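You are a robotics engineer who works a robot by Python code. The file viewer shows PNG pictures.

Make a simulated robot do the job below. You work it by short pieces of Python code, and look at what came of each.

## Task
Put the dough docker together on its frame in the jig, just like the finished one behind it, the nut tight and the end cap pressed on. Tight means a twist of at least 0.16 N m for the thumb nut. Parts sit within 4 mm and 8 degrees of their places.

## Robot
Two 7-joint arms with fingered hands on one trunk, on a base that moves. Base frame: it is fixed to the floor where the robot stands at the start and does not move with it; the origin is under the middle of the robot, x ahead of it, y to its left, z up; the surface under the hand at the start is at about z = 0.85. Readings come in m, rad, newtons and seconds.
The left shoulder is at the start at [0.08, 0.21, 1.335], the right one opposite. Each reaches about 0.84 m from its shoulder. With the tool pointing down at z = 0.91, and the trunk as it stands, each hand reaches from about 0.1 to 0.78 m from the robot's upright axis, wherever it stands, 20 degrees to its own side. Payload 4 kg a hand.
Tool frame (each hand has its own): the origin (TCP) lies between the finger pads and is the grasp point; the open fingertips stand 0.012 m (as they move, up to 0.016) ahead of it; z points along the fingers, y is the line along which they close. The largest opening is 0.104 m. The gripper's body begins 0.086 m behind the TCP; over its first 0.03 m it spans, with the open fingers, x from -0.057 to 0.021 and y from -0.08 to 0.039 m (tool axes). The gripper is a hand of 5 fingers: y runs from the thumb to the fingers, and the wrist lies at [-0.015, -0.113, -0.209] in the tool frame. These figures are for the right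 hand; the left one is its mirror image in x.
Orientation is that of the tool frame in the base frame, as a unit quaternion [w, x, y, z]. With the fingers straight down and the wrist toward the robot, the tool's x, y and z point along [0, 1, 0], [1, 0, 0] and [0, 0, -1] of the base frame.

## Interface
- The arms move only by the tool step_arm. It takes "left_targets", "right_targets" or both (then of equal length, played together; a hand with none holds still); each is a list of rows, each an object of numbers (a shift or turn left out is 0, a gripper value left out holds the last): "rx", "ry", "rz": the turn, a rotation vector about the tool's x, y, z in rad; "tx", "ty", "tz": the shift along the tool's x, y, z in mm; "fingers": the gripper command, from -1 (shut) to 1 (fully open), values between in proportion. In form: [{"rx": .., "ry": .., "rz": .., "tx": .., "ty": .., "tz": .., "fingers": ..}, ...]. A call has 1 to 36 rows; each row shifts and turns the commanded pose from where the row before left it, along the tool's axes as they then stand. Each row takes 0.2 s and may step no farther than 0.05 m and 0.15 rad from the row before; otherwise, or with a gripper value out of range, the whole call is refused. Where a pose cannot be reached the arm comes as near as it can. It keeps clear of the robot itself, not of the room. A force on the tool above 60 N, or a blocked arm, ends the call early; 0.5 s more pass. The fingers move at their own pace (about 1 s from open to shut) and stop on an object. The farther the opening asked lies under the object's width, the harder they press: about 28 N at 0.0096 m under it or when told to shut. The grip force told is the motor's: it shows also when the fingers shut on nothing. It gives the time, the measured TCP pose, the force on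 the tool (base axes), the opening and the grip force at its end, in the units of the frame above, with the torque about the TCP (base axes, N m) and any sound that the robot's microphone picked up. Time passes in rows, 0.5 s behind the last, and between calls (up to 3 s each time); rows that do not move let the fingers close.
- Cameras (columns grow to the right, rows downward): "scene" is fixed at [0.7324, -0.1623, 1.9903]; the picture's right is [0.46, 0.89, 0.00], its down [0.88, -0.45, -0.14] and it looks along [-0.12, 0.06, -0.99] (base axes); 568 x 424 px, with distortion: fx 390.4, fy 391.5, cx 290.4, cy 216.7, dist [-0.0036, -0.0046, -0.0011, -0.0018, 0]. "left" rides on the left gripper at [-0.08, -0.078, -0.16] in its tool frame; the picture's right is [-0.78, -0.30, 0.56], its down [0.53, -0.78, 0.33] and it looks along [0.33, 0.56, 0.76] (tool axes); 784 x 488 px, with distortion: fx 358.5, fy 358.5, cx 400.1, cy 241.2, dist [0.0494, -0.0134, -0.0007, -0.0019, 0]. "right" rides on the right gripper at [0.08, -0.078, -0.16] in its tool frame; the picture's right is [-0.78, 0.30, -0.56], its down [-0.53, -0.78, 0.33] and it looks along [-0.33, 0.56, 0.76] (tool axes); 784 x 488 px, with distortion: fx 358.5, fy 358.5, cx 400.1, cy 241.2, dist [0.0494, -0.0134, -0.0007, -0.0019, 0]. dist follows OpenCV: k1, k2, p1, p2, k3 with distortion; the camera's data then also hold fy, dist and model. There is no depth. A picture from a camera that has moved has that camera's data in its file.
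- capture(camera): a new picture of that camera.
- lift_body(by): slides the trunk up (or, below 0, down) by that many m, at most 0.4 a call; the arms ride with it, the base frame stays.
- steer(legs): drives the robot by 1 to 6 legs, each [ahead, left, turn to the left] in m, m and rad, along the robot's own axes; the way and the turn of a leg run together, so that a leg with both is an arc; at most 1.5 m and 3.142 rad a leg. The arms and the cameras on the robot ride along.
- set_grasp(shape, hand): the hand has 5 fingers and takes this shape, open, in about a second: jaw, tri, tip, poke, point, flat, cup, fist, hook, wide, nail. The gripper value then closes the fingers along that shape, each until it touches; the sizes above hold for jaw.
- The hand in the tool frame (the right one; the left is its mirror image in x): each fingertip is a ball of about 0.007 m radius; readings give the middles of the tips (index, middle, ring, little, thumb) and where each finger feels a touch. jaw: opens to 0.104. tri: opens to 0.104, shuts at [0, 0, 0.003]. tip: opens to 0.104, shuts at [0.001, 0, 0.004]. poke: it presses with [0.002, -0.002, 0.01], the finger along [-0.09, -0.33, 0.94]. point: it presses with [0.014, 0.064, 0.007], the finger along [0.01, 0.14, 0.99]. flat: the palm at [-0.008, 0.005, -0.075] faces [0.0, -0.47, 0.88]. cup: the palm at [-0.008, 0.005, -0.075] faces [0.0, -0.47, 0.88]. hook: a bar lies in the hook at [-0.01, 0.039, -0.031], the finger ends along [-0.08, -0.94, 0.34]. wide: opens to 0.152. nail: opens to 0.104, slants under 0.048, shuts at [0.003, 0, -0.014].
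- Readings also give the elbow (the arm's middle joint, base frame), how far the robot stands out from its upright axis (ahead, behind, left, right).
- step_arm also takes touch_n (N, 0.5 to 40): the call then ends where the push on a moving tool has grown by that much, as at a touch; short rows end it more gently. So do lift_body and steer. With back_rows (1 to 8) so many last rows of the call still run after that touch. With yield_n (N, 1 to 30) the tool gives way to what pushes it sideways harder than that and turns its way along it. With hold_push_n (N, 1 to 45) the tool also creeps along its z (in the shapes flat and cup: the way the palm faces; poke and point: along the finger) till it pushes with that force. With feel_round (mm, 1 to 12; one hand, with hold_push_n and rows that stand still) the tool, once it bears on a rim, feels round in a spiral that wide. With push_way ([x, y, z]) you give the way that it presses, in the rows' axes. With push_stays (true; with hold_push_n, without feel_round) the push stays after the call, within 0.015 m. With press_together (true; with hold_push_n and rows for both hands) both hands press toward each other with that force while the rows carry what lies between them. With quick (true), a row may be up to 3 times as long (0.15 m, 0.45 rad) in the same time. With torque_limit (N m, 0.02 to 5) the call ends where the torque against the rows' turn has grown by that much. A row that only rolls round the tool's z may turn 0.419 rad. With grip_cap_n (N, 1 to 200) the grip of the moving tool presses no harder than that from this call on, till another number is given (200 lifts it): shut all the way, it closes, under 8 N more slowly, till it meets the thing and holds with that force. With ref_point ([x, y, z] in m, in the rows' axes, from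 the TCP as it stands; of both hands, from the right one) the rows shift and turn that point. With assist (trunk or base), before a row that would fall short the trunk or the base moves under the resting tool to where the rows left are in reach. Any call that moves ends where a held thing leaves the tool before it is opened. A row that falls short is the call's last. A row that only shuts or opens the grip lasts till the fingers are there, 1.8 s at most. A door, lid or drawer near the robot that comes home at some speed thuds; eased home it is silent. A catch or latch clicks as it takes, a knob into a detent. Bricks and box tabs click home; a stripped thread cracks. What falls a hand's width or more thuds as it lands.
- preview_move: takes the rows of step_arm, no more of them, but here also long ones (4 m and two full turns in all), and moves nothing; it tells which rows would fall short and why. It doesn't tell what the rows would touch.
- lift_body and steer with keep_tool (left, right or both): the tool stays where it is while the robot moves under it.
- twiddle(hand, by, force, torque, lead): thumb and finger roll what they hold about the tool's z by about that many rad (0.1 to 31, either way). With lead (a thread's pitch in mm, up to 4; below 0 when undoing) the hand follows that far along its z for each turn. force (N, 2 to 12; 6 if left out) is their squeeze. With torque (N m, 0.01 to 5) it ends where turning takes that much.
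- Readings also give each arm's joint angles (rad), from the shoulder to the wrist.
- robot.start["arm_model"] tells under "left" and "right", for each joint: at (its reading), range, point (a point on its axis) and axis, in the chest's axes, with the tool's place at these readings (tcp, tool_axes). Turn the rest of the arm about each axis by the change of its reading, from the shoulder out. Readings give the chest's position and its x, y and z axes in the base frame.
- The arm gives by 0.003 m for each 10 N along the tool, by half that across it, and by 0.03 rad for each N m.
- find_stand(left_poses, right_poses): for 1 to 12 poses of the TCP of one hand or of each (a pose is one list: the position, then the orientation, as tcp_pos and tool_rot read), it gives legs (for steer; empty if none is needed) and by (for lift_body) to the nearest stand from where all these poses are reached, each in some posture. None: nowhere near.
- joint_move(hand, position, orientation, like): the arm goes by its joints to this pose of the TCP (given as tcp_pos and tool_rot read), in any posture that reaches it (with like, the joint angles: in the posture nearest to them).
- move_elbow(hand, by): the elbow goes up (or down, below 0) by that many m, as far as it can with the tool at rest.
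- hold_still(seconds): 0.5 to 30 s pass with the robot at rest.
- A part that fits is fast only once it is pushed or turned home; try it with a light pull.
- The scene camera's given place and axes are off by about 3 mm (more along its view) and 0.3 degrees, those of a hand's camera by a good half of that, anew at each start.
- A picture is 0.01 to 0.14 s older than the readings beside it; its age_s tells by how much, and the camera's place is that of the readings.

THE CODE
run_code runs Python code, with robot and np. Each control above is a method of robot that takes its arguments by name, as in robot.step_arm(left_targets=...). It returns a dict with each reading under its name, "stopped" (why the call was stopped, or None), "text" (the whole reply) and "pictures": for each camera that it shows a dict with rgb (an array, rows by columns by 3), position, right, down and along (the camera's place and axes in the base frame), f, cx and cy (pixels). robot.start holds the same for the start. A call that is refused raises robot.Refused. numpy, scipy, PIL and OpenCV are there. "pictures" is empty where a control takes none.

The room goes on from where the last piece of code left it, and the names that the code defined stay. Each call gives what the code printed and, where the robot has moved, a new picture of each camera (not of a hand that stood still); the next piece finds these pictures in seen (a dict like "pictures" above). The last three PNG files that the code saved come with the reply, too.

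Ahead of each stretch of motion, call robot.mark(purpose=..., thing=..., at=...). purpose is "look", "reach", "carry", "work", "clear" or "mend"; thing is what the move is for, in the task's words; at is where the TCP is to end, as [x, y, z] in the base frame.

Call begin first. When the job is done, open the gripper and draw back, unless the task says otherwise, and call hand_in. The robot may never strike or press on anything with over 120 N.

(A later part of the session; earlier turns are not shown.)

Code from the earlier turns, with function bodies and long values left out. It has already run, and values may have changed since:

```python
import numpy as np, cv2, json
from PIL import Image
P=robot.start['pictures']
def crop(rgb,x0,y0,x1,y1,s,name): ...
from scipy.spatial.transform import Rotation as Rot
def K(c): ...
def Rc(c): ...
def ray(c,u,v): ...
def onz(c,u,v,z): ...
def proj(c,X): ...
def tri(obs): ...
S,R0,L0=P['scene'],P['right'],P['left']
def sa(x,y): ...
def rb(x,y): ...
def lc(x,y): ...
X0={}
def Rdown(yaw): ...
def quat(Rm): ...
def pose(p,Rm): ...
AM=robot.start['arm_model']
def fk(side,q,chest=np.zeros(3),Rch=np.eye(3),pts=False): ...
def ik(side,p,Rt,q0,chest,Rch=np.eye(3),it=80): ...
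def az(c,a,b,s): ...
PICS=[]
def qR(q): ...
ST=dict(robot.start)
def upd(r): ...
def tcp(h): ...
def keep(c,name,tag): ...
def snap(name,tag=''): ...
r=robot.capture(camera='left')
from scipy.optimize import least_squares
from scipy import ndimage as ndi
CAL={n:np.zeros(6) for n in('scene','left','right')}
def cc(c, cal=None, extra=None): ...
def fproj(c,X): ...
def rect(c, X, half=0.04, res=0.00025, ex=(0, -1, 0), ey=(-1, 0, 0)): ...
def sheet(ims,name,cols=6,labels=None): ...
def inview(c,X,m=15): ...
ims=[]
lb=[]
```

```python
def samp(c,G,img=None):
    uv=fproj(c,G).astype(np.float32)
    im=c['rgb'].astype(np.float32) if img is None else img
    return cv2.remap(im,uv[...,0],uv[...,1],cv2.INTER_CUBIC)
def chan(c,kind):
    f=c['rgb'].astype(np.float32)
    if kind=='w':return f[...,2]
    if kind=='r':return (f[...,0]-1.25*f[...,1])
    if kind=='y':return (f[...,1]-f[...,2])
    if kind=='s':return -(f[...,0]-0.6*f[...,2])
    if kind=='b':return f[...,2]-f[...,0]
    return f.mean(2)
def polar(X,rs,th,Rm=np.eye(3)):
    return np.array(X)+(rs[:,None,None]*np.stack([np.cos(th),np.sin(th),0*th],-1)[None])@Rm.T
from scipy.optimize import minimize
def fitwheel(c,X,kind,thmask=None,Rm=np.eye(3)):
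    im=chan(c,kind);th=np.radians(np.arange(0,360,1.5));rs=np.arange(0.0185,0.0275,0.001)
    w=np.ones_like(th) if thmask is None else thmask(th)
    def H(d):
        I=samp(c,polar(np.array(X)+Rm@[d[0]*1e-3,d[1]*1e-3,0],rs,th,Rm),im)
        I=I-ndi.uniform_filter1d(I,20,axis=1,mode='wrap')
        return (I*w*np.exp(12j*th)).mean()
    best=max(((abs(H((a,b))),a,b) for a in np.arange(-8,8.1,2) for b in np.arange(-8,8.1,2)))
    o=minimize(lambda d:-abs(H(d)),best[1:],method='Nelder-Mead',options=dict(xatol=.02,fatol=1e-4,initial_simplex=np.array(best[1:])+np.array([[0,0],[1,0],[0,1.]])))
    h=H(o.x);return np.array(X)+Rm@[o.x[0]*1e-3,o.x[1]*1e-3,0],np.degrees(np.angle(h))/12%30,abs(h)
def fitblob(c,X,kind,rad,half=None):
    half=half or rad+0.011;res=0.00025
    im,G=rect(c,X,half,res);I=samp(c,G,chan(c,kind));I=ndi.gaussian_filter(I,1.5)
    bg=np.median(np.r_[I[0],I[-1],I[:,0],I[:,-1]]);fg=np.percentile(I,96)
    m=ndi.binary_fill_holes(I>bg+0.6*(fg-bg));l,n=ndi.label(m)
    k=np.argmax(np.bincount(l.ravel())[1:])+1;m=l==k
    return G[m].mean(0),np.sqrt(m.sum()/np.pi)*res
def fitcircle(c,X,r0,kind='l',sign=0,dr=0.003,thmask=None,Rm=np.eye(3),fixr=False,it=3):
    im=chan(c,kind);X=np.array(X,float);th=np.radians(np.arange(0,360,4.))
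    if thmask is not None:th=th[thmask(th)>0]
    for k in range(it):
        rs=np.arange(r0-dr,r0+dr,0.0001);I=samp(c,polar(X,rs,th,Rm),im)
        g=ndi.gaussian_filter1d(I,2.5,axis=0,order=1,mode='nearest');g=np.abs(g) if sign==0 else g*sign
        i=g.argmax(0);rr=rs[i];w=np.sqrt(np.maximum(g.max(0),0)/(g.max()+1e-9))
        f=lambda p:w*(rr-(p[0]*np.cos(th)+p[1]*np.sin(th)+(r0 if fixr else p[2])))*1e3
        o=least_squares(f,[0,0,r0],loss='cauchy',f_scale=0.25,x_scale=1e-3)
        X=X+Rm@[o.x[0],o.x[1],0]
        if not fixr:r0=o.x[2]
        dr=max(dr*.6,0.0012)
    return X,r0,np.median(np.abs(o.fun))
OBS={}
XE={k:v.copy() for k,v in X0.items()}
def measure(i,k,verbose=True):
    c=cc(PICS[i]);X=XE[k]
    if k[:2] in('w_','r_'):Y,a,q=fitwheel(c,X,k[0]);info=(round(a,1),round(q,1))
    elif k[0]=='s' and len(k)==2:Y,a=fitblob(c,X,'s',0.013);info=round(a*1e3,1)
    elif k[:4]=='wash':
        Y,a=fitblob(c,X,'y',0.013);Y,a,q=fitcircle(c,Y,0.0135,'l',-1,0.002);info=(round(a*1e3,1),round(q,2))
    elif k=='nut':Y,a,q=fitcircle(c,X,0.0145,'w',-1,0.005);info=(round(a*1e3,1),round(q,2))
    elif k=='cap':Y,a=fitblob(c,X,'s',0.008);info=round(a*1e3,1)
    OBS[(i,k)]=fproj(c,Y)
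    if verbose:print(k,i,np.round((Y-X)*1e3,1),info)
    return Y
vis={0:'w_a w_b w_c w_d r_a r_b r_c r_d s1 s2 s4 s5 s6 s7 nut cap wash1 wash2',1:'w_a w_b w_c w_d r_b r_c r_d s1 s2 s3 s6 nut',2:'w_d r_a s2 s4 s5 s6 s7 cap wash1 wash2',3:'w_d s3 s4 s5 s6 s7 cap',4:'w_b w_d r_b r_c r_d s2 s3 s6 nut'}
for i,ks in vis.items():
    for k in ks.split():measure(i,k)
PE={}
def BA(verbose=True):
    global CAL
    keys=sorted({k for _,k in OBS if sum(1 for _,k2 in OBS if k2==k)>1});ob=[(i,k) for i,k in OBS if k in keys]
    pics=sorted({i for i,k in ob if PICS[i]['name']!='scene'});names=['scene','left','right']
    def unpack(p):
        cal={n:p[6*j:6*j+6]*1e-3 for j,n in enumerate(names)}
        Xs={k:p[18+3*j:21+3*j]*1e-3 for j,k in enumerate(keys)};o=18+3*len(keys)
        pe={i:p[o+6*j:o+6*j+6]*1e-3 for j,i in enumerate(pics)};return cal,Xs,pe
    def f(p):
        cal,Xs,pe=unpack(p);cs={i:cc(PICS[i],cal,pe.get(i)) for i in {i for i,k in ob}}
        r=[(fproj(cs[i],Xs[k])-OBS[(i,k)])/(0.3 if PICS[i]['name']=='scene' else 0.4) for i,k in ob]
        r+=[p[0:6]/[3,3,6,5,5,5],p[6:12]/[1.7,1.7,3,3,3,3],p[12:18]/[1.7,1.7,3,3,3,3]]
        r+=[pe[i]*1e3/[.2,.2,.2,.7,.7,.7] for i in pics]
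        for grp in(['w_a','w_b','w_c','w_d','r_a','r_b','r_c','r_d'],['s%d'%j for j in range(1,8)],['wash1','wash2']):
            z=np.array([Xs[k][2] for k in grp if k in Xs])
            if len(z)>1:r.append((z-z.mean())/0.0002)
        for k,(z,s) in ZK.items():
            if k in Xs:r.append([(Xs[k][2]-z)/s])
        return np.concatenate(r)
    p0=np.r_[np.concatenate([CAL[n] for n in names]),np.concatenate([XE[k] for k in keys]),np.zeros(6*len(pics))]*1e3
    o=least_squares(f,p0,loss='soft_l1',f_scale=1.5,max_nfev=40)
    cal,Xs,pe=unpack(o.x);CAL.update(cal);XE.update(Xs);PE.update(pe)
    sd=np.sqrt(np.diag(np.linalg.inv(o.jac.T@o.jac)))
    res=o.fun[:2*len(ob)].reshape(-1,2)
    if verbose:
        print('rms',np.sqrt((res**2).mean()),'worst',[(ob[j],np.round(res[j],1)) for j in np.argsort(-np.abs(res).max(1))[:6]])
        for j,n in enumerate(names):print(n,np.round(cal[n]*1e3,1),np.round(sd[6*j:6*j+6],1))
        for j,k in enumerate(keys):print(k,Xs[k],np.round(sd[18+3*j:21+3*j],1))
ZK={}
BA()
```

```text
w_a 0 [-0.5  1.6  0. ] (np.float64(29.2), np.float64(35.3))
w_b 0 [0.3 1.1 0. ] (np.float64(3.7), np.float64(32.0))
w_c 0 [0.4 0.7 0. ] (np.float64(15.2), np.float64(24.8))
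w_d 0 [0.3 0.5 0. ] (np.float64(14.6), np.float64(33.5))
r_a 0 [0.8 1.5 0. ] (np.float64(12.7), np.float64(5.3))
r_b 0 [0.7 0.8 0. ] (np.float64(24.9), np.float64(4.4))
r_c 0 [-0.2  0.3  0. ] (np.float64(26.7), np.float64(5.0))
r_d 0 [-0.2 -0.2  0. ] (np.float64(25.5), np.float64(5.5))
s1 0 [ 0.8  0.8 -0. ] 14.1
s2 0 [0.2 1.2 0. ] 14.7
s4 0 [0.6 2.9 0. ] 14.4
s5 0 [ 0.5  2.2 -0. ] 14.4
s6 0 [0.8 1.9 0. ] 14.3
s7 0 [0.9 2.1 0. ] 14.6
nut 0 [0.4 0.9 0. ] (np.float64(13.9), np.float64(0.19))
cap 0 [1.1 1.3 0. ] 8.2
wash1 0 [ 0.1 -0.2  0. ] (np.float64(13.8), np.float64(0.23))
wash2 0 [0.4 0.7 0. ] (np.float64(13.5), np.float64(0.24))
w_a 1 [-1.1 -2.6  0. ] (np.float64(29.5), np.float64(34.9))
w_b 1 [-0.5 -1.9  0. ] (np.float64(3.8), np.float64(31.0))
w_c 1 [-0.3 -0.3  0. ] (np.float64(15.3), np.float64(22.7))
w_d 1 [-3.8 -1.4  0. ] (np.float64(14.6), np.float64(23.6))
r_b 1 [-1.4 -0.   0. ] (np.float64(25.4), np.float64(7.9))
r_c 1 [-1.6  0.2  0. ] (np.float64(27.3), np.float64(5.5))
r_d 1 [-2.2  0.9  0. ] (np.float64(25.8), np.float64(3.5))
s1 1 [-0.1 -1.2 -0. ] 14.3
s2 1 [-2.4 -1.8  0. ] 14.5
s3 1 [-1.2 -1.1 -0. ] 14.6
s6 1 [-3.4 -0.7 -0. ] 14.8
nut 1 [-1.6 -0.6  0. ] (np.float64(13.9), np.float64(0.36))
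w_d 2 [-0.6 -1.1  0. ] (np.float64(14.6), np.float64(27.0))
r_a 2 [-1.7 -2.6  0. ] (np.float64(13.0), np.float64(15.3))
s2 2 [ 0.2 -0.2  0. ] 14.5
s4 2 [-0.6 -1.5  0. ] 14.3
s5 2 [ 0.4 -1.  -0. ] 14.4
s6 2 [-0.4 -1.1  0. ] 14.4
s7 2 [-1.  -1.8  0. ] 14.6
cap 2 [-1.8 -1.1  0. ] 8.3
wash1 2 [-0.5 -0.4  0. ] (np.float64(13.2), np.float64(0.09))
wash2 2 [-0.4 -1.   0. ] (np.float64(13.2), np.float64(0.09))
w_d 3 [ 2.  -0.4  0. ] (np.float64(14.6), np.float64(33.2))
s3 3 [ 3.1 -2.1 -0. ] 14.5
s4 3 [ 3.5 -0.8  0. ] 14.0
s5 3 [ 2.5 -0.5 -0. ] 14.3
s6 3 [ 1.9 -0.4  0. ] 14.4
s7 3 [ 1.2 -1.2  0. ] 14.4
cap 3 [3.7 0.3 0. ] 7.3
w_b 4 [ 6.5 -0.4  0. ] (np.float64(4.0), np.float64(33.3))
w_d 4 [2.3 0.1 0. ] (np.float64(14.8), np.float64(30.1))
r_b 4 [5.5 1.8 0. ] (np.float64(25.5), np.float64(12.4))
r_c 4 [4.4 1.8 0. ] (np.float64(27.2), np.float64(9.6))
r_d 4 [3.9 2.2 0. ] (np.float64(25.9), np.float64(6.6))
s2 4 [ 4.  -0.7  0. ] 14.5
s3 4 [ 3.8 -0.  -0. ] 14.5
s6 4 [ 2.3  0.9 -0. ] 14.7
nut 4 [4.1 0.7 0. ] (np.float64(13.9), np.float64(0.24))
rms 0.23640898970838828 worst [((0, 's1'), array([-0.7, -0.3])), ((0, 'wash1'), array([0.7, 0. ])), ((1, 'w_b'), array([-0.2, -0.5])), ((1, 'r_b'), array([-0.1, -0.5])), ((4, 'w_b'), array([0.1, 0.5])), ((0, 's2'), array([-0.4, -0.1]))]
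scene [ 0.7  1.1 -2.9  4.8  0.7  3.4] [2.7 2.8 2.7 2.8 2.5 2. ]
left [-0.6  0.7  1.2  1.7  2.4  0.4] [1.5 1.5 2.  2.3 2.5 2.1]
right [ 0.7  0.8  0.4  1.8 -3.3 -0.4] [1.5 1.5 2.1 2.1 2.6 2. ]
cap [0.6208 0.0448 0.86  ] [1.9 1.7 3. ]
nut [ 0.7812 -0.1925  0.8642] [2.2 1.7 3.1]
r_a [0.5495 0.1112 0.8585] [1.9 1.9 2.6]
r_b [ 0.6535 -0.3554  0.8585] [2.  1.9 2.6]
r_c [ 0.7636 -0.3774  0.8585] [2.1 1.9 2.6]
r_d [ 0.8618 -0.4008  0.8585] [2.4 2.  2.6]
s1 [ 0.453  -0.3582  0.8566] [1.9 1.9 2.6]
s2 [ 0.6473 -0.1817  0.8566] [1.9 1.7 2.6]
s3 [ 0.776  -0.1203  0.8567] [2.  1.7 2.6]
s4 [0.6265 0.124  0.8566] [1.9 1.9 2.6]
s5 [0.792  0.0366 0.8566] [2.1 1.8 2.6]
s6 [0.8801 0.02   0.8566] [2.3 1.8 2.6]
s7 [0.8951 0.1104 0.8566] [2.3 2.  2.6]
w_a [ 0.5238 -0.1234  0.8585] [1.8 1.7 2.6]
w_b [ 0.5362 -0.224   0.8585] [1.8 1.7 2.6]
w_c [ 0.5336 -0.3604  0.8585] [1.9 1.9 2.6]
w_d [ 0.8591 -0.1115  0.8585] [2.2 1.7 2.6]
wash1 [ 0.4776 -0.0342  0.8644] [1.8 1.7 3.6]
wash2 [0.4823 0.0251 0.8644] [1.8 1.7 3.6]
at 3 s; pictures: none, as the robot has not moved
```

```python
robot.mark(purpose='reach',thing='first washer',at=[0.482,0.025,0.868])
r=upd(robot.set_grasp(shape='tip',hand='left'))
robot.mark(purpose='reach',thing='blue core sleeve',at=[0.886,-0.221,0.97])
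r=upd(robot.set_grasp(shape='tip',hand='right'));print(r['text'])
c=snap('scene','tip')
crop(c['rgb'],100,170,260,320,6,'a.png');crop(c['rgb'],320,60,470,230,6,'b.png')
```

```text
time: 5.2
left_tcp_pos: [0.7025, 0.1235, 1.187]
left_tool_rot: [-0.002, 0.708, 0.706, 0.0]
left_ft_force: [-0.6, -0.1, 0.5]
left_ft_torque: [-0.01, 0.01, 0.01]
left_width: 0.104
left_grip_force: 0.3
left_shape: tip
left_fingertips: [[-0.0001, 0.0589, 0.0025], [0.0084, -0.0029, -0.0471], [0.025, -0.0062, -0.0558], [0.0364, -0.0102, -0.061], [-0.0006, -0.0605, 0.0026]]
left_joint angles: [-0.62, 1.065, 0.436, 1.709, -0.586, -1.96, -0.173]
left_elbow: [0.4527, 0.0831, 1.1338]
right_tcp_pos: [0.6557, -0.3069, 1.1841]
right_tool_rot: [-0.002, 0.708, 0.706, 0.001]
right_ft_force: [0.3, -0.3, 0.7]
right_ft_torque: [-0.04, -0.05, 0.0]
right_width: 0.1031
right_grip_force: 0.1
right_shape: tip
right_fingertips: [[0.0011, 0.0577, 0.0033], [-0.0092, -0.0042, -0.045], [-0.0253, -0.0076, -0.0526], [-0.0374, -0.0094, -0.0561], [0.0001, -0.0587, 0.0028]]
right_joint angles: [0.78, 1.021, -0.41, 1.815, 0.688, -2.018, 0.105]
right_elbow: [0.417, -0.3617, 1.1248]
trunk travel left (down, up): [-0.67, 0.17]
robot x, y, heading: [0.1652, 0.0294, -0.003]
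stands out: [0.6, 0.27, 0.299, 0.456]
chest position: [0.1723, 0.0269, 1.2954]
chest axes: [[1.0, -0.003, -0.0027], [0.003, 1.0, 0.0012], [0.0027, -0.0012, 1.0]]
at 5 s; pictures: scene, a.png, b.png
```

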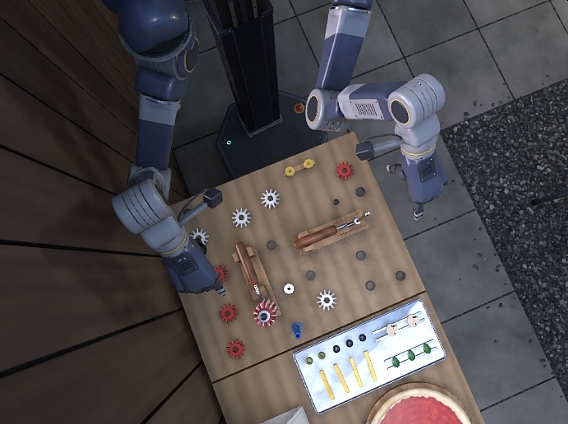

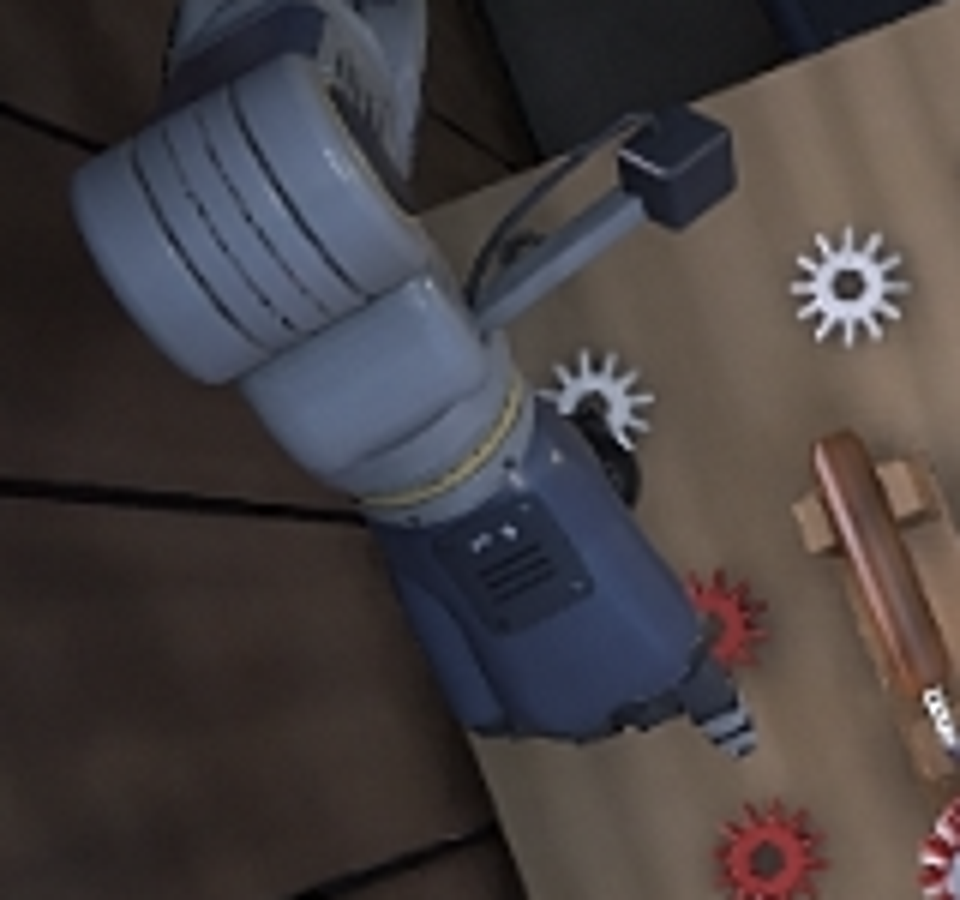

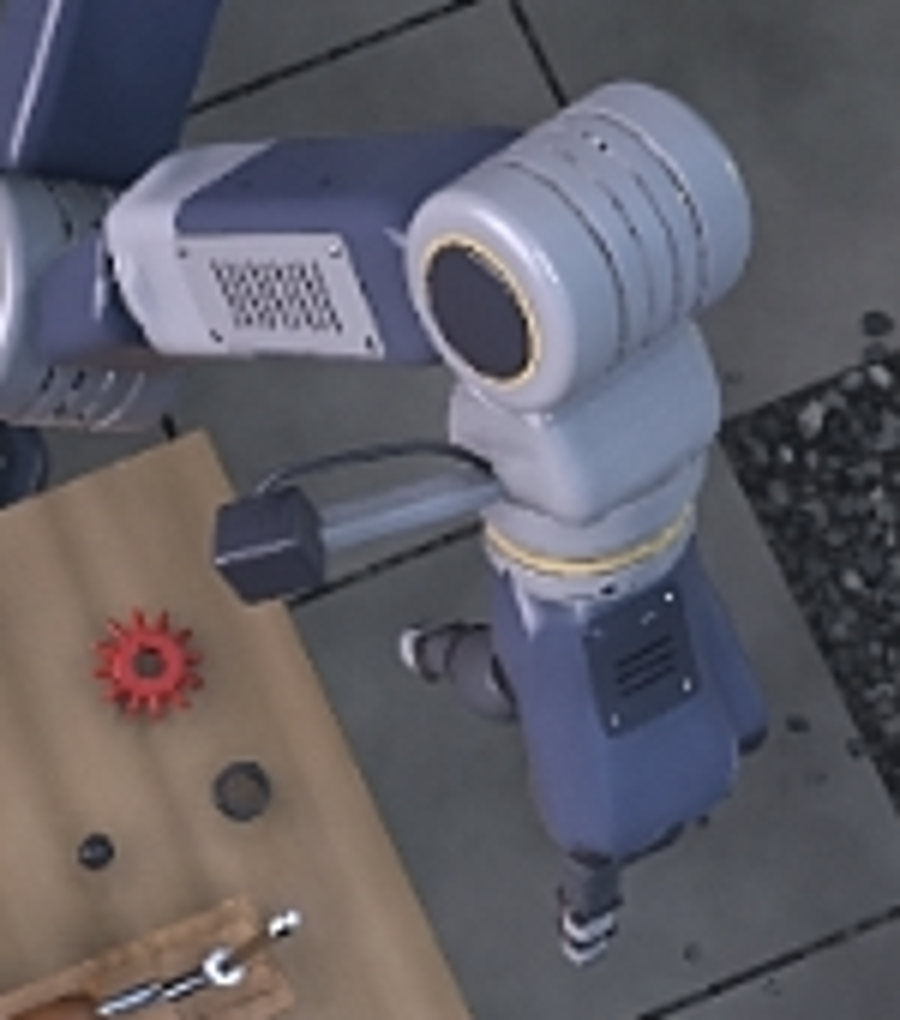

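```python
def zoom(c,X,half,s,name=None,marks=()):
    u,v=fproj(c,X) if len(X)==3 else X
    x0=int(round(u))-half;y0=int(round(v))-half
    M=np.array([[s,0,-x0*s+(s-1)/2],[0,s,-y0*s+(s-1)/2]],float)
    im=cv2.warpAffine(c['rgb'],M,(2*half*s,2*half*s),flags=cv2.INTER_CUBIC)
    for m in marks:
        uv=np.atleast_2d(fproj(c,m));p=(uv-[x0,y0])*s+(s-1)/2
        for q in p:cv2.circle(im,(int(round(q[0])),int(round(q[1]))),1 if len(p)>1 else 3,(0,255,0),-1)
    if name:Image.fromarray(im).save(name)
    return im,(x0,y0,s)
def sa2(x,y):return (cc(PICS[0]),)+sa(x,y)[1:]
def rb2(x,y):return (cc(PICS[1]),)+rb(x,y)[1:]
def lc2(x,y):return (cc(PICS[2]),)+lc(x,y)[1:]
c3,c4=cc(PICS[3]),cc(PICS[4])
for k,o in {'rod_top':[sa2(831,335),lc2(171,501),(c3,565,306)],'collar':[sa2(788,365),lc2(292,627),rb2(27,90),(c3,597,336)],
 'sleeve_top':[sa2(551,821),rb2(853,186),(c4,305,136)],'sleeve_bot':[sa2(548,790),rb2(783,314),lc2(597,135),(c3,745,81),(c4,275,184)],
 'modelcap':[sa2(414,745),rb2(925,242),(c4,336,181)],
 'h_end':[sa2(545,458),rb2(465,298),lc2(655,360),(c4,90,224)],'h_start':[sa2(702,398),rb2(185,103),lc2(398,495),(c3,677,289)],
 'bend':[lc2(337,537),rb2(112,48),(c3,640,306)],
 'mh_end':[sa2(318,457),rb2(660,580),(c4,196,366)],'mh_start':[sa2(378,615),rb2(783,440),(c4,263,275)]}.items():
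    X,e=tri(o);XE[k]=X;print(k,X,e)
a,_=zoom(c3,XE['collar']+[0,-0.02,0.04],65,7);b,_=zoom(c4,XE['modelcap']+[0.03,0,-0.08],65,7)
sheet([a,b],'a.png',2)
a,_=zoom(cc(PICS[2]),XE['collar']+[0,-0.0,0.06],65,7);b,_=zoom(c3,XE['sleeve_bot']+[0,0,0.03],65,7)
sheet([a,b],'b.png',2)
```

```text
rod_top [0.7007 0.066  1.0528] [array([ 0.4, -0.3]), array([ 1., -0.]), array([-0.1, -1. ])]
collar [0.6999 0.067  0.8886] [array([ 0. , -0.1]), array([0.7, 0.6]), array([ 0.5, -0.6]), array([-0.4, -0.5])]
sleeve_top [ 0.8889 -0.221   0.9848] [array([0.3, 0. ]), array([ 0.3, -1. ]), array([-0. ,  1.7])]
sleeve_bot [ 0.8887 -0.2217  0.8568] [array([-0. ,  0.2]), array([-1. , -0.5]), array([ 0.3, -0.3]), array([-0.7, -1.3]), array([-0.2,  1.3])]
modelcap [ 0.8029 -0.269   1.0579] [array([0.1, 0.1]), array([ 0.1, -0.7]), array([-0.3,  1.2])]
h_end [ 0.6854 -0.1225  0.9626] [array([-0.3,  0.9]), array([-1.2, -0.5]), array([-0.9, -0.9]), array([-2.8,  2.1])]
h_start [ 0.6942 -0.0108  0.9618] [array([-0.6, -0.4]), array([ 4.1, -0.7]), array([-1. ,  1.6]), array([-0.7,  1.2])]
bend [0.6952 0.0196 0.9592] [array([ 0.3, -0.2]), array([ 0.3, -0.1]), array([-0.5,  0.5])]
mh_end [ 0.6168 -0.2558  0.9615] [array([-0.4,  1. ]), array([-0.2, -1. ]), array([-3.3,  2.5])]
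mh_start [ 0.7242 -0.2656  0.9565] [array([-0.5, -0.1]), array([-1.4,  0.1]), array([ 1.4, -1.3])]
at 5 s; pictures: a.png, b.png
```

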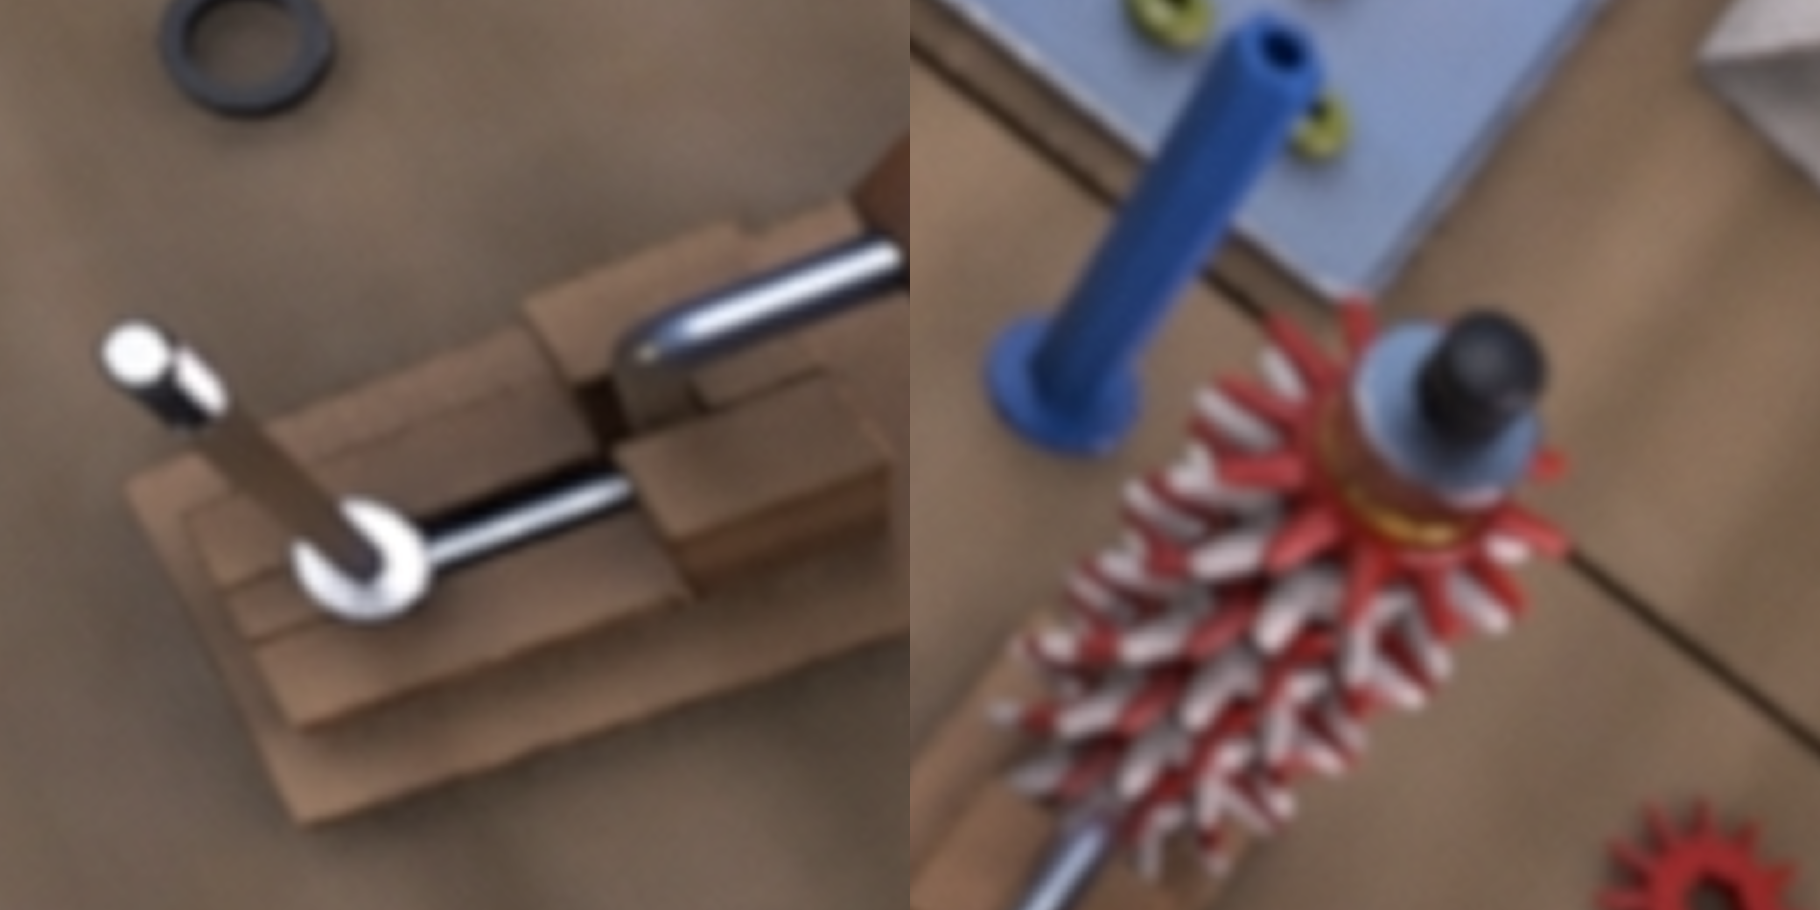

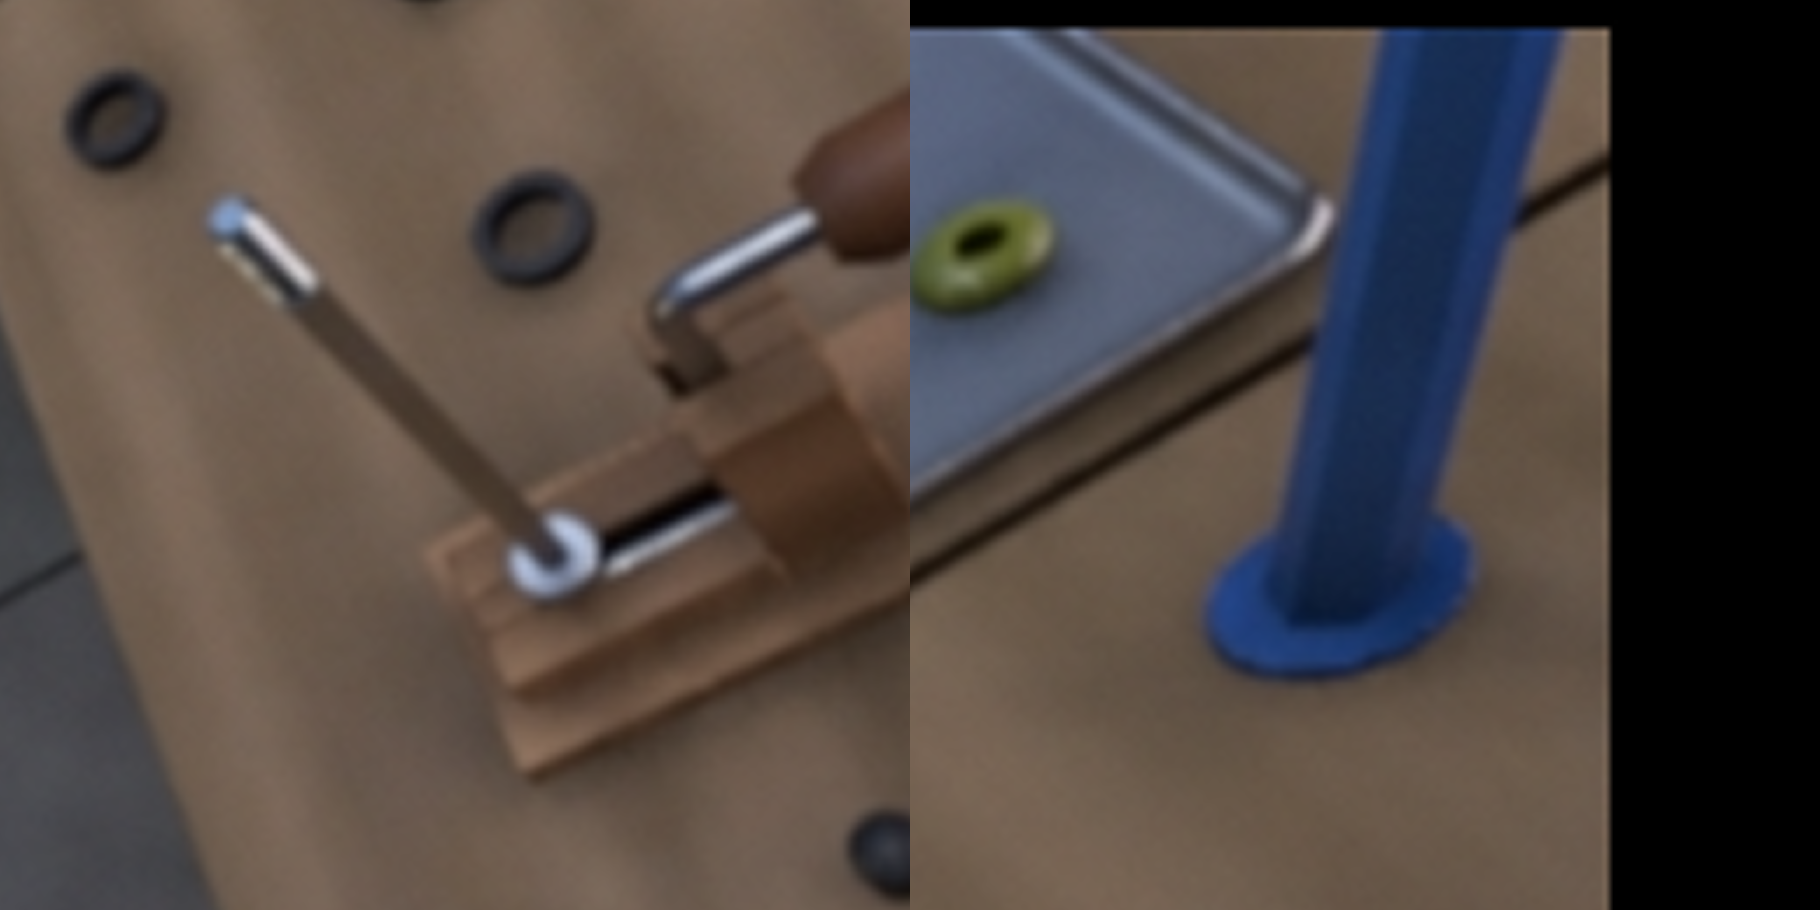

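```python
ZT=0.854
def Rh(h,yaw,tilt=0,pitch=0):
    # tilt>0: the hand leans to its little-finger side, so that an upright rod passes its thumb side
    s=1 if h=='right' else -1
    return Rdown(yaw)@Rot.from_euler('x',pitch,degrees=True).as_matrix()@Rot.from_euler('y',s*tilt,degrees=True).as_matrix()
def chest():return np.array(ST['chest position'],float),np.array(ST['chest axes'],float).T
def handsph(h,w):
    a=w/2;L=[]
    def seg(p,q,r1,r2,n=3):
        for t in np.linspace(0,1,n):L.append(list(np.array(p)*(1-t)+np.array(q)*t)+[r1*(1-t)+r2*t])
    L+=[[.001,a+.007,.003,.007],[0,-a-.007,.003,.007]]
    seg((.003,a*.85+.016,-.012),(.007,a*.45+.028,-.033),.008,.009);seg((.007,a*.45+.028,-.033),(.011,.028,-.075),.009,.013)
    seg((.002,-a*.85-.017,-.014),(.004,-a*.45-.033,-.045),.008,.012);seg((.004,-a*.45-.033,-.045),(.003,-.045,-.1),.013,.02,4)
    for x,xt,dz in((-.007,-.009,0),(-.026,-.025,-.005),(-.046,-.037,-.008)):
        seg((x,.027,-.075),(x*.6+xt*.4,.03,-.038+dz),.012,.01);seg((x*.6+xt*.4,.03,-.038+dz),(xt,.008,-.034+dz),.01,.009,2);L.append([xt,-.005,-.045+dz,.008])
    for x in(.004,-.018,-.04):seg((x,.015,-.088),(x,-.045,-.115),.018,.018,4)
    seg((-.015,-.054,-.129),(-.015,-.08,-.165),.035,.04)
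    L+=[[-.035,-.113,-.209,.043],[.005,-.113,-.209,.043],[.085,-.086,-.171,.021],[.05,-.085,-.168,.01]]
    L=np.array(L)
    if h=='left':L[:,0]*=-1
    return L
ROD=np.array([0.7003,0.0665]);MOD=np.array([0.8029,-0.269])
OB={'rod':(np.r_[ROD,.88],np.r_[ROD,1.05],.004),'roller':(np.r_[MOD,.89],np.r_[MOD,1.0],.03),'rollertop':(np.r_[MOD,1.0],np.r_[MOD,1.02],.018),'mcap':(np.r_[MOD,1.02],np.r_[MOD,1.05],.008),
 'handle':(np.array([.685,-.118,.958]),np.array([.694,-.015,.958]),.013),'bend':(np.array([.694,-.015,.958]),np.array([.696,.02,.958]),.005),'bend2':(np.array([.696,.02,.9]),np.array([.696,.02,.958]),.005),
 'block':(np.array([.695,.008,.86]),np.array([.695,.008,.912]),.025),'post':(np.array([.686,-.098,.86]),np.array([.686,-.098,.94]),.028),
 'mhandle':(np.array([.62,-.256,.958]),np.array([.755,-.267,.958]),.013),'mblock':(np.array([.744,-.266,.86]),np.array([.744,-.266,.912]),.025),'mpost':(np.array([.638,-.257,.86]),np.array([.638,-.257,.94]),.028),
 'sleeve':(np.array([.8888,-.2213,.86]),np.array([.8888,-.2213,.98]),.009)}
def dseg(Pt,a,b):
    d=b-a;t=np.clip((Pt-a)@d/(d@d+1e-12),0,1);return np.linalg.norm(Pt-a-t[:,None]*d,axis=1)
def body(h,p,Rm,w,Pn=None):
    s=handsph(h,w);C=s[:,:3]@Rm.T+p;r=s[:,3];nm=['tip']*2+['hand']*(len(r)-6)+['wrist','wrist','cam','cam']
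    if Pn is not None:
        f=np.array([Pn[3]+(Pn[5]-Pn[3])*t for t in np.linspace(0,.85,7)]);u=np.array([Pn[1]+(Pn[3]-Pn[1])*t for t in np.linspace(.3,.85,4)])
        C=np.r_[C,f,u];r=np.r_[r,.06,[.042]*6,[.052]*4];nm+=['elbow']+['fore']*6+['upper']*4
    return C,r,nm
def clear(h,p,Rm,w,Pn=None,skip=(),other=None):
    C,r,nm=body(h,p,Rm,w,Pn);out=[]
    for k,(a,b,rr) in OB.items():
        if k in skip:continue
        d=dseg(C,a,b)-r-rr;j=d.argmin();out.append((round(d[j],3),k,nm[j]))
    d=(C[:,1]-(-0.49-0.075*(C[:,0]-0.52)))-r;j=d.argmin();out.append((round(d[j],3),'wall',nm[j]))
    d=np.where(C[:,0]>0.36,C[:,2]-r-ZT,1);d[:14]=1;j=d.argmin();out.append((round(d[j]+.01,3),'table+10',nm[j]))
    if other is not None:
        d=np.linalg.norm(C[:,None]-other[0][None],axis=2)-r[:,None]-other[1][None];j=np.unravel_index(d.argmin(),d.shape);out.append((round(d[j],3),'other '+other[2][j[1]],nm[j[0]]))
    return min(out)
def scan(h,p,w,yaws,tilts,skip=(),dch=(0,0,0)):
    ch,Rch=chest();ch=ch+dch
    for t in tilts:
        s=''
        for y in yaws:
            Rm=Rh(h,y,t);q,e,Pn=ik(h,np.array(p),Rm,ST[h+'_joint angles'],ch,Rch)
            cl=clear(h,np.array(p),Rm,w,Pn,skip)
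            s+=f' {y}:'+(f'X{e*1e3:.0f}' if e>1e-3 else f'e{q[3]:.1f}')+f'/{cl[0]*1e3:.0f}'+(f'({cl[1][:6]}-{cl[2]})' if cl[0]<.012 else '')
        print(h[0],'t',t,s)
print(Rh('right',0,30).round(2), Rh('right',0,30)@[-.015,-.113,-.209])
print('sleeve');scan('right',(.8888,-.2213,.972),.035,range(-120,91,15),(0,15,30),('sleeve',));scan('left',(.8888,-.2213,.972),.035,range(-60,31,15),(15,30),('sleeve',))
```

```text
[[ 0.    1.    0.  ]
 [ 0.87  0.    0.5 ]
 [ 0.5   0.   -0.87]] [-0.113  -0.1175  0.1735]
sleeve
r t 0  -120:X77/18 -105:X56/11(roller-hand) -90:X33/10(roller-hand) -75:X10/16 -60:e0.3/25 -45:e0.6/28 -30:e0.7/32 -15:e0.8/27 0:e0.8/25 15:e0.7/20 30:e0.5/17 45:e0.1/18 60:X21/23 75:X44/31 90:X66/41
r t 15  -120:X46/15 -105:X19/3(roller-hand) -90:e0.3/-2(roller-hand) -75:e0.6/1(roller-hand) -60:e0.8/9(mcap-hand) -45:e0.9/6(mcap-hand) -30:e0.9/2(mcap-hand) -15:e0.8/7(mcap-hand) 0:e0.7/10(mcap-hand) 15:e0.4/16 30:X9/17 45:X36/23 60:X62/32 75:X87/42 90:X108/51
r t 30  -120:X21/15 -105:e0.3/-1(roller-hand) -90:e0.7/-16(roller-hand) -75:e0.9/-19(roller-hand) -60:e1.0/-14(roller-hand) -45:e1.0/-19(mcap-hand) -30:e1.0/-16(mcap-hand) -15:e0.8/-11(mcap-hand) 0:e0.5/8(mcap-hand) 15:X8/13 30:X41/19 45:X73/29 60:X102/39 75:X129/45 90:X151/51
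l t 15  -60:X109/63 -45:X88/57 -30:X72/50 -15:X62/40 0:X61/30 15:X67/22 30:X81/17
l t 30  -60:X133/62 -45:X103/56 -30:X76/50 -15:X55/44 0:X43/38 15:X40/28 30:X50/18
at 5 s; pictures: none, as the robot has not moved
```

```python
for k in ['wash2','w_a','s4','r_a','s7','s6','s5','s2','s3','w_b','nut','cap']:
    print(k);w=0.075 if k[:2] in('w_','r_') else 0.045
    scan('left',np.r_[XE[k][:2],.865],w,range(-90,46,15),(0,) if k in('nut','cap') else (30,),('sleeve',))
for k in ['w_b','w_c','w_d','r_b','r_c','r_d','s1','s2','s3','s5','s6','nut']:
    print(k);w=0.075 if k[:2] in('w_','r_') else 0.045
    scan('right',np.r_[XE[k][:2],.865],w,range(-75,91,15),(0,) if k=='nut' else (20,30),('sleeve',))
print('rod')
for z in(1.08,1.0,.97,.9):
    print(z);scan('left',np.r_[ROD,z],.06,range(-90,46,15),(30,),('rod',));scan('right',np.r_[ROD,z],.06,range(-45,91,15),(30,),('rod',))
```

```text
t) 45:e0.5/-16(rod-wrist)
s5
l t 30  -90:X90/30 -75:X64/30 -60:X35/30 -45:X5/30 -30:e0.5/8(rod-cam) -15:e0.8/-11(rod-cam) 0:e1.0/-5(rod-cam) 15:e1.1/-5(rod-hand) 30:e1.1/-27(rod-hand) 45:e1.0/-26(rod-hand)
s2
l t 30  -90:X42/-11(handle-hand) -75:X12/-25(post-hand) -60:e0.5/-37(handle-hand) -45:e0.8/-39(post-hand) -30:e1.0/-37(post-hand) -15:e1.1/-34(post-hand) 0:e1.1/-27(post-hand) 15:e1.1/-8(post-hand) 30:e1.0/8(post-hand) 45:e0.8/16
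s3
l t 30  -90:X108/12 -75:X78/-1(rod-fore) -60:X48/-13(rod-fore) -45:X18/-24(rod-fore) -30:e0.3/-27(rod-fore) -15:e0.6/-20(rod-wrist) 0:e0.8/-19(handle-hand) 15:e0.8/-30(handle-hand) 30:e0.7/-37(handle-hand) 45:e0.5/-36(handle-hand)
w_b
l t 30  -90:e0.2/-17(mpost-hand) -75:e0.7/-6(mpost-hand) -60:e0.9/12 -45:e1.1/26 -30:e1.2/24 -15:e1.3/24 0:e1.2/29 15:e1.2/30 30:e1.0/30 45:e0.8/30
nut
l t 0  -90:X59/7(roller-hand) -75:X40/3(roller-hand) -60:X24/2(roller-hand) -45:X14/6(roller-hand) -30:X11/10(roller-hand) -15:X16/16 0:X27/23 15:X43/21 30:X63/11(mblock-hand) 45:X84/3(mblock-hand)
cap
l t 0  -90:e1.3/-3(block-hand) -75:e1.4/-3(block-hand) -60:e1.5/4(block-hand) -45:e1.6/13 -30:e1.6/12 -15:e1.7/10(block-hand) 0:e1.6/13 15:e1.6/19 30:e1.5/26 45:e1.3/34
w_b
r t 20  -75:e2.0/39 -60:e2.0/39 -45:e2.0/33 -30:e2.0/26 -15:e2.0/23 0:e1.9/27 15:e1.8/22 30:e1.7/6(mpost-hand) 45:e1.5/-6(mpost-hand) 60:e1.4/-8(mpost-hand) 75:e1.3/-10(mpost-hand) 90:e1.2/-17(mhandl-hand)
r t 30  -75:e2.0/30 -60:e2.0/30 -45:e2.0/30 -30:e2.0/26 -15:e1.9/23 0:e1.8/24 15:e1.6/22 30:e1.5/5(mpost-hand) 45:e1.4/-12(mpost-hand) 60:e1.2/-19(mpost-hand) 75:e1.1/-22(mpost-hand) 90:e1.0/-30(mpost-hand)
w_c
r t 20  -75:e1.9/39 -60:e1.9/39 -45:e1.9/39 -30:e1.8/39 -15:e1.7/6(wall-wrist) 0:e1.6/-25(wall-wrist) 15:e1.4/-49(wall-wrist) 30:e1.3/-63(wall-wrist) 45:e1.2/-67(wall-wrist) 60:e1.0/-60(wall-wrist) 75:e0.9/-43(wall-wrist) 90:e0.9/-20(wall-wrist)
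r t 30  -75:e1.9/30 -60:e1.9/30 -45:e1.8/30 -30:e1.7/15 -15:e1.6/-24(wall-wrist) 0:e1.4/-56(wall-wrist) 15:e1.3/-77(wall-wrist) 30:e1.1/-88(wall-wrist) 45:e0.9/-86(wall-wrist) 60:e0.8/-73(wall-wrist) 75:e0.7/-49(wall-wrist) 90:e0.6/-18(wall-wrist)
w_d
r t 20  -75:e0.5/39 -60:e0.7/37 -45:e0.8/33 -30:e0.9/38 -15:e0.8/39 0:e0.7/19 15:e0.4/-13(mcap-wrist) 30:X8/-36(mcap-wrist) 45:X35/-10(mcap-wrist) 60:X61/14 75:X86/26 90:X109/38
r t 30  -75:e0.7/15 -60:e0.8/11(post-hand) -45:e0.9/13 -30:e0.9/27 -15:e0.8/27 0:e0.6/-6(roller-wrist) 15:e0.2/-41(roller-wrist) 30:X28/-34(mcap-wrist) 45:X58/-5(roller-wrist) 60:X87/13 75:X114/23 90:X138/30
r_b
r t 20  -75:e1.6/13 -60:e1.6/23 -45:e1.6/33 -30:e1.5/39 -15:e1.4/20 0:e1.3/-11(wall-wrist) 15:e1.1/-35(wall-wrist) 30:e0.9/-49(wall-wrist) 45:e0.7/-53(wall-wrist) 60:e0.4/-46(wall-wrist) 75:X2/-29(wall-wrist) 90:X15/-6(wall-wrist)
r t 30  -75:e1.6/16 -60:e1.6/24 -45:e1.6/30 -30:e1.5/29 -15:e1.3/-10(wall-wrist) 0:e1.1/-42(wall-wrist) 15:e0.9/-63(wall-wrist) 30:e0.6/-74(wall-wrist) 45:e0.3/-72(wall-wrist) 60:X13/-59(wall-wrist) 75:X29/-35(wall-wrist) 90:X41/-4(wall-wrist)
r_c
r t 20  -75:e1.2/17 -60:e1.2/36 -45:e1.2/39 -30:e1.1/39 -15:e0.9/6(wall-wrist) 0:e0.7/-25(wall-wrist) 15:e0.4/-48(wall-wrist) 30:X11/-62(wall-wrist) 45:X36/-66(wall-wrist) 60:X59/-60(wall-wrist) 75:X78/-43(wall-wrist) 90:X93/-20(wall-wrist)
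r t 30  -75:e1.2/24 -60:e1.2/30 -45:e1.2/30 -30:e1.0/15 -15:e0.8/-24(wall-wrist) 0:e0.5/-55(wall-wrist) 15:X8/-77(wall-wrist) 30:X38/-88(wall-wrist) 45:X64/-86(wall-wrist) 60:X88/-73(wall-wrist) 75:X107/-49(wall-wrist) 90:X120/-18(wall-wrist)
r_d
r t 20  -75:e0.5/4(mcap-wrist) -60:e0.6/29 -45:e0.6/28 -30:e0.4/27 -15:X4/-10(wall-wrist) 0:X28/-41(wall-wrist) 15:X55/-64(wall-wrist) 30:X81/-78(wall-wrist) 45:X107/-82(wall-wrist) 60:X130/-76(wall-wrist) 75:X151/-59(wall-wrist) 90:X167/-36(wall-wrist)
r t 30  -75:e0.7/23 -60:e0.7/30 -45:e0.6/26 -30:e0.3/-1(wall-wrist) -15:X17/-40(wall-wrist) 0:X46/-71(wall-wrist) 15:X77/-93(wall-wrist) 30:X106/-104(wall-wrist) 45:X134/-102(wall-wrist) 60:X159/-89(wall-wrist) 75:X179/-65(wall-wrist) 90:X194/-34(wall-wrist)
s1
r t 20  -75:e2.1/39 -60:e2.0/39 -45:e2.0/39 -30:e1.9/39 -15:e1.8/2(wall-wrist) 0:e1.7/-29(wall-wrist) 15:e1.6/-52(wall-wrist) 30:e1.5/-67(wall-wrist) 45:e1.4/-70(wall-wrist) 60:e1.3/-64(wall-wrist) 75:e1.2/-47(wall-wrist) 90:e1.2/-24(wall-wrist)
r t 30  -75:e2.0/30 -60:e2.0/30 -45:e1.9/30 -30:e1.8/11(wall-wrist) -15:e1.7/-28(wall-wrist) 0:e1.5/-60(wall-wrist) 15:e1.4/-81(wall-wrist) 30:e1.3/-92(wall-wrist) 45:e1.2/-90(wall-wrist) 60:e1.1/-77(wall-wrist) 75:e1.0/-53(wall-wrist) 90:e1.0/-22(wall-wrist)
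s2
r t 20  -75:e1.6/3(mpost-hand) -60:e1.7/-7(mpost-hand) -45:e1.8/-21(mpost-hand) -30:e1.8/-37(mpost-hand) -15:e1.7/-37(mpost-hand) 0:e1.6/-39(mpost-hand) 15:e1.5/-34(mpost-hand) 30:e1.4/-25(mhandl-hand) 45:e1.2/-25(mhandl-hand) 60:e1.0/-28(mhandl-hand) 75:e0.9/-22(mhandl-hand) 90:e0.7/-12(mhandl-hand)
r t 30  -75:e1.7/-1(mpost-hand) -60:e1.7/-7(mpost-hand) -45:e1.8/-21(mpost-hand) -30:e1.7/-37(mpost-hand) -15:e1.7/-40(mpost-hand) 0:e1.5/-37(mpost-hand) 15:e1.4/-37(mpost-hand) 30:e1.2/-29(mpost-hand) 45:e1.0/-29(mhandl-hand) 60:e0.8/-35(mhandl-hand) 75:e0.6/-33(mhandl-hand) 90:e0.3/-29(roller-wrist)
s3
r t 20  -75:e1.0/-28(handle-hand) -60:e1.2/-28(handle-hand) -45:e1.3/-22(handle-hand) -30:e1.3/-10(handle-hand) -15:e1.3/7(handle-hand) 0:e1.2/17 15:e1.0/26 30:e0.8/9(roller-hand) 45:e0.5/-18(mcap-wrist) 60:X2/-44(mcap-wrist) 75:X26/-24(mcap-wrist) 90:X48/4(mcap-wrist)
r t 30  -75:e1.1/-37(handle-hand) -60:e1.3/-36(handle-hand) -45:e1.3/-26(handle-hand) -30:e1.3/-4(handle-hand) -15:e1.2/11(post-hand) 0:e1.1/10(mhandl-hand) 15:e0.9/-0(mhandl-hand) 30:e0.6/-15(roller-hand) 45:e0.1/-41(roller-hand) 60:X29/-48(mcap-wrist) 75:X55/-10(roller-wrist) 90:X77/22
s5
r t 20  -75:e0.4/-20(rod-hand) -60:e0.7/-37(rod-hand) -45:e0.9/-17(rod-hand) -30:e1.0/-9(bend-hand) -15:e1.0/-8(handle-hand) 0:e1.0/-14(rod-cam) 15:e0.9/7(rod-cam) 30:e0.7/28 45:e0.4/37 60:X13/39 75:X40/39 90:X65/39
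r t 30  -75:e0.6/-35(rod-hand) -60:e0.9/-19(rod-hand) -45:e1.0/-28(bend-hand) -30:e1.1/-28(handle-hand) -15:e1.1/-21(handle-hand) 0:e1.0/-7(handle-hand) 15:e0.8/13 30:e0.5/30 45:X6/30 60:X37/30 75:X66/30 90:X93/30
s6
r t 20  -75:X35/-15(rod-fore) -60:X11/-15(rod-fore) -45:e0.3/1(rod-wrist) -30:e0.4/22 -15:e0.5/39 0:e0.4/39 15:X2/39 30:X25/39 45:X50/39 60:X77/39 75:X103/39 90:X128/39
r t 30  -75:X18/-28(rod-fore) -60:e0.3/-30(rod-wrist) -45:e0.5/0(rod-wrist) -30:e0.6/18 -15:e0.5/29 0:e0.3/30 15:X12/30 30:X40/30 45:X70/30 60:X100/30 75:X129/30 90:X156/30
nut
r t 0  -75:e0.7/-1(mblock-hand) -60:e0.9/-4(mblock-hand) -45:e1.1/-0(roller-hand) -30:e1.1/-10(roller-hand) -15:e1.2/-16(roller-hand) 0:e1.2/-11(roller-hand) 15:e1.1/-8(roller-hand) 30:e1.0/-10(roller-hand) 45:e0.9/-18(roller-hand) 60:e0.7/-28(roller-hand) 75:e0.4/-39(roller-hand) 90:X4/-51(roller-hand)
rod
1.08
l t 30  -90:e0.5/108 -75:e0.8/109 -60:e1.1/110 -45:e1.3/113 -30:e1.5/116 -15:e1.7/119 0:e1.8/120 15:e1.9/116 30:e1.9/113 45:e1.8/111
r t 30  -45:e1.6/114 -30:e1.7/117 -15:e1.7/120 0:e1.7/121 15:e1.6/117 30:e1.4/114 45:e1.2/111 60:e1.0/109 75:e0.7/108 90:e0.3/108
1.0
l t 30  -90:e0.3/29 -75:e0.7/31 -60:e1.0/35 -45:e1.2/41 -30:e1.4/47 -15:e1.6/54 0:e1.7/56 15:e1.8/49 30:e1.8/43 45:e1.7/37
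r t 30  -45:e1.6/42 -30:e1.6/39 -15:e1.7/43 0:e1.6/46 15:e1.5/51 30:e1.4/45 45:e1.2/38 60:e0.9/33 75:e0.6/29 90:e0.1/29
0.97
l t 30  -90:e0.2/2(bend-tip) -75:e0.6/6(bend-tip) -60:e0.9/15 -45:e1.2/24 -30:e1.4/33 -15:e1.5/41 0:e1.7/44 15:e1.7/36 30:e1.7/27 45:e1.7/18
r t 30  -45:e1.5/15 -30:e1.6/11(handle-hand) -15:e1.6/16 0:e1.6/18 15:e1.5/26 30:e1.3/30 45:e1.1/21 60:e0.9/12 75:e0.5/4(bend-tip) 90:X5/2(bend-tip)
0.9
l t 30  -90:X11/-14(block-hand) -75:e0.4/-7(block-tip) -60:e0.8/1(block-tip) -45:e1.0/11(block-tip) -30:e1.2/20 -15:e1.4/30 0:e1.5/33 15:e1.6/24 30:e1.6/15 45:e1.6/5(block-tip)
r t 30  -45:e1.4/-20(block-hand) -30:e1.5/-24(block-hand) -15:e1.5/-29(handle-hand) 0:e1.4/-25(handle-hand) 15:e1.3/-16(handle-hand) 30:e1.2/-5(handle-hand) 45:e1.0/-13(bend-hand) 60:e0.7/-14(bend-hand) 75:e0.2/-17(block-hand) 90:X22/-14(block-hand)
at 5 s; pictures: none, as the robot has not moved
```

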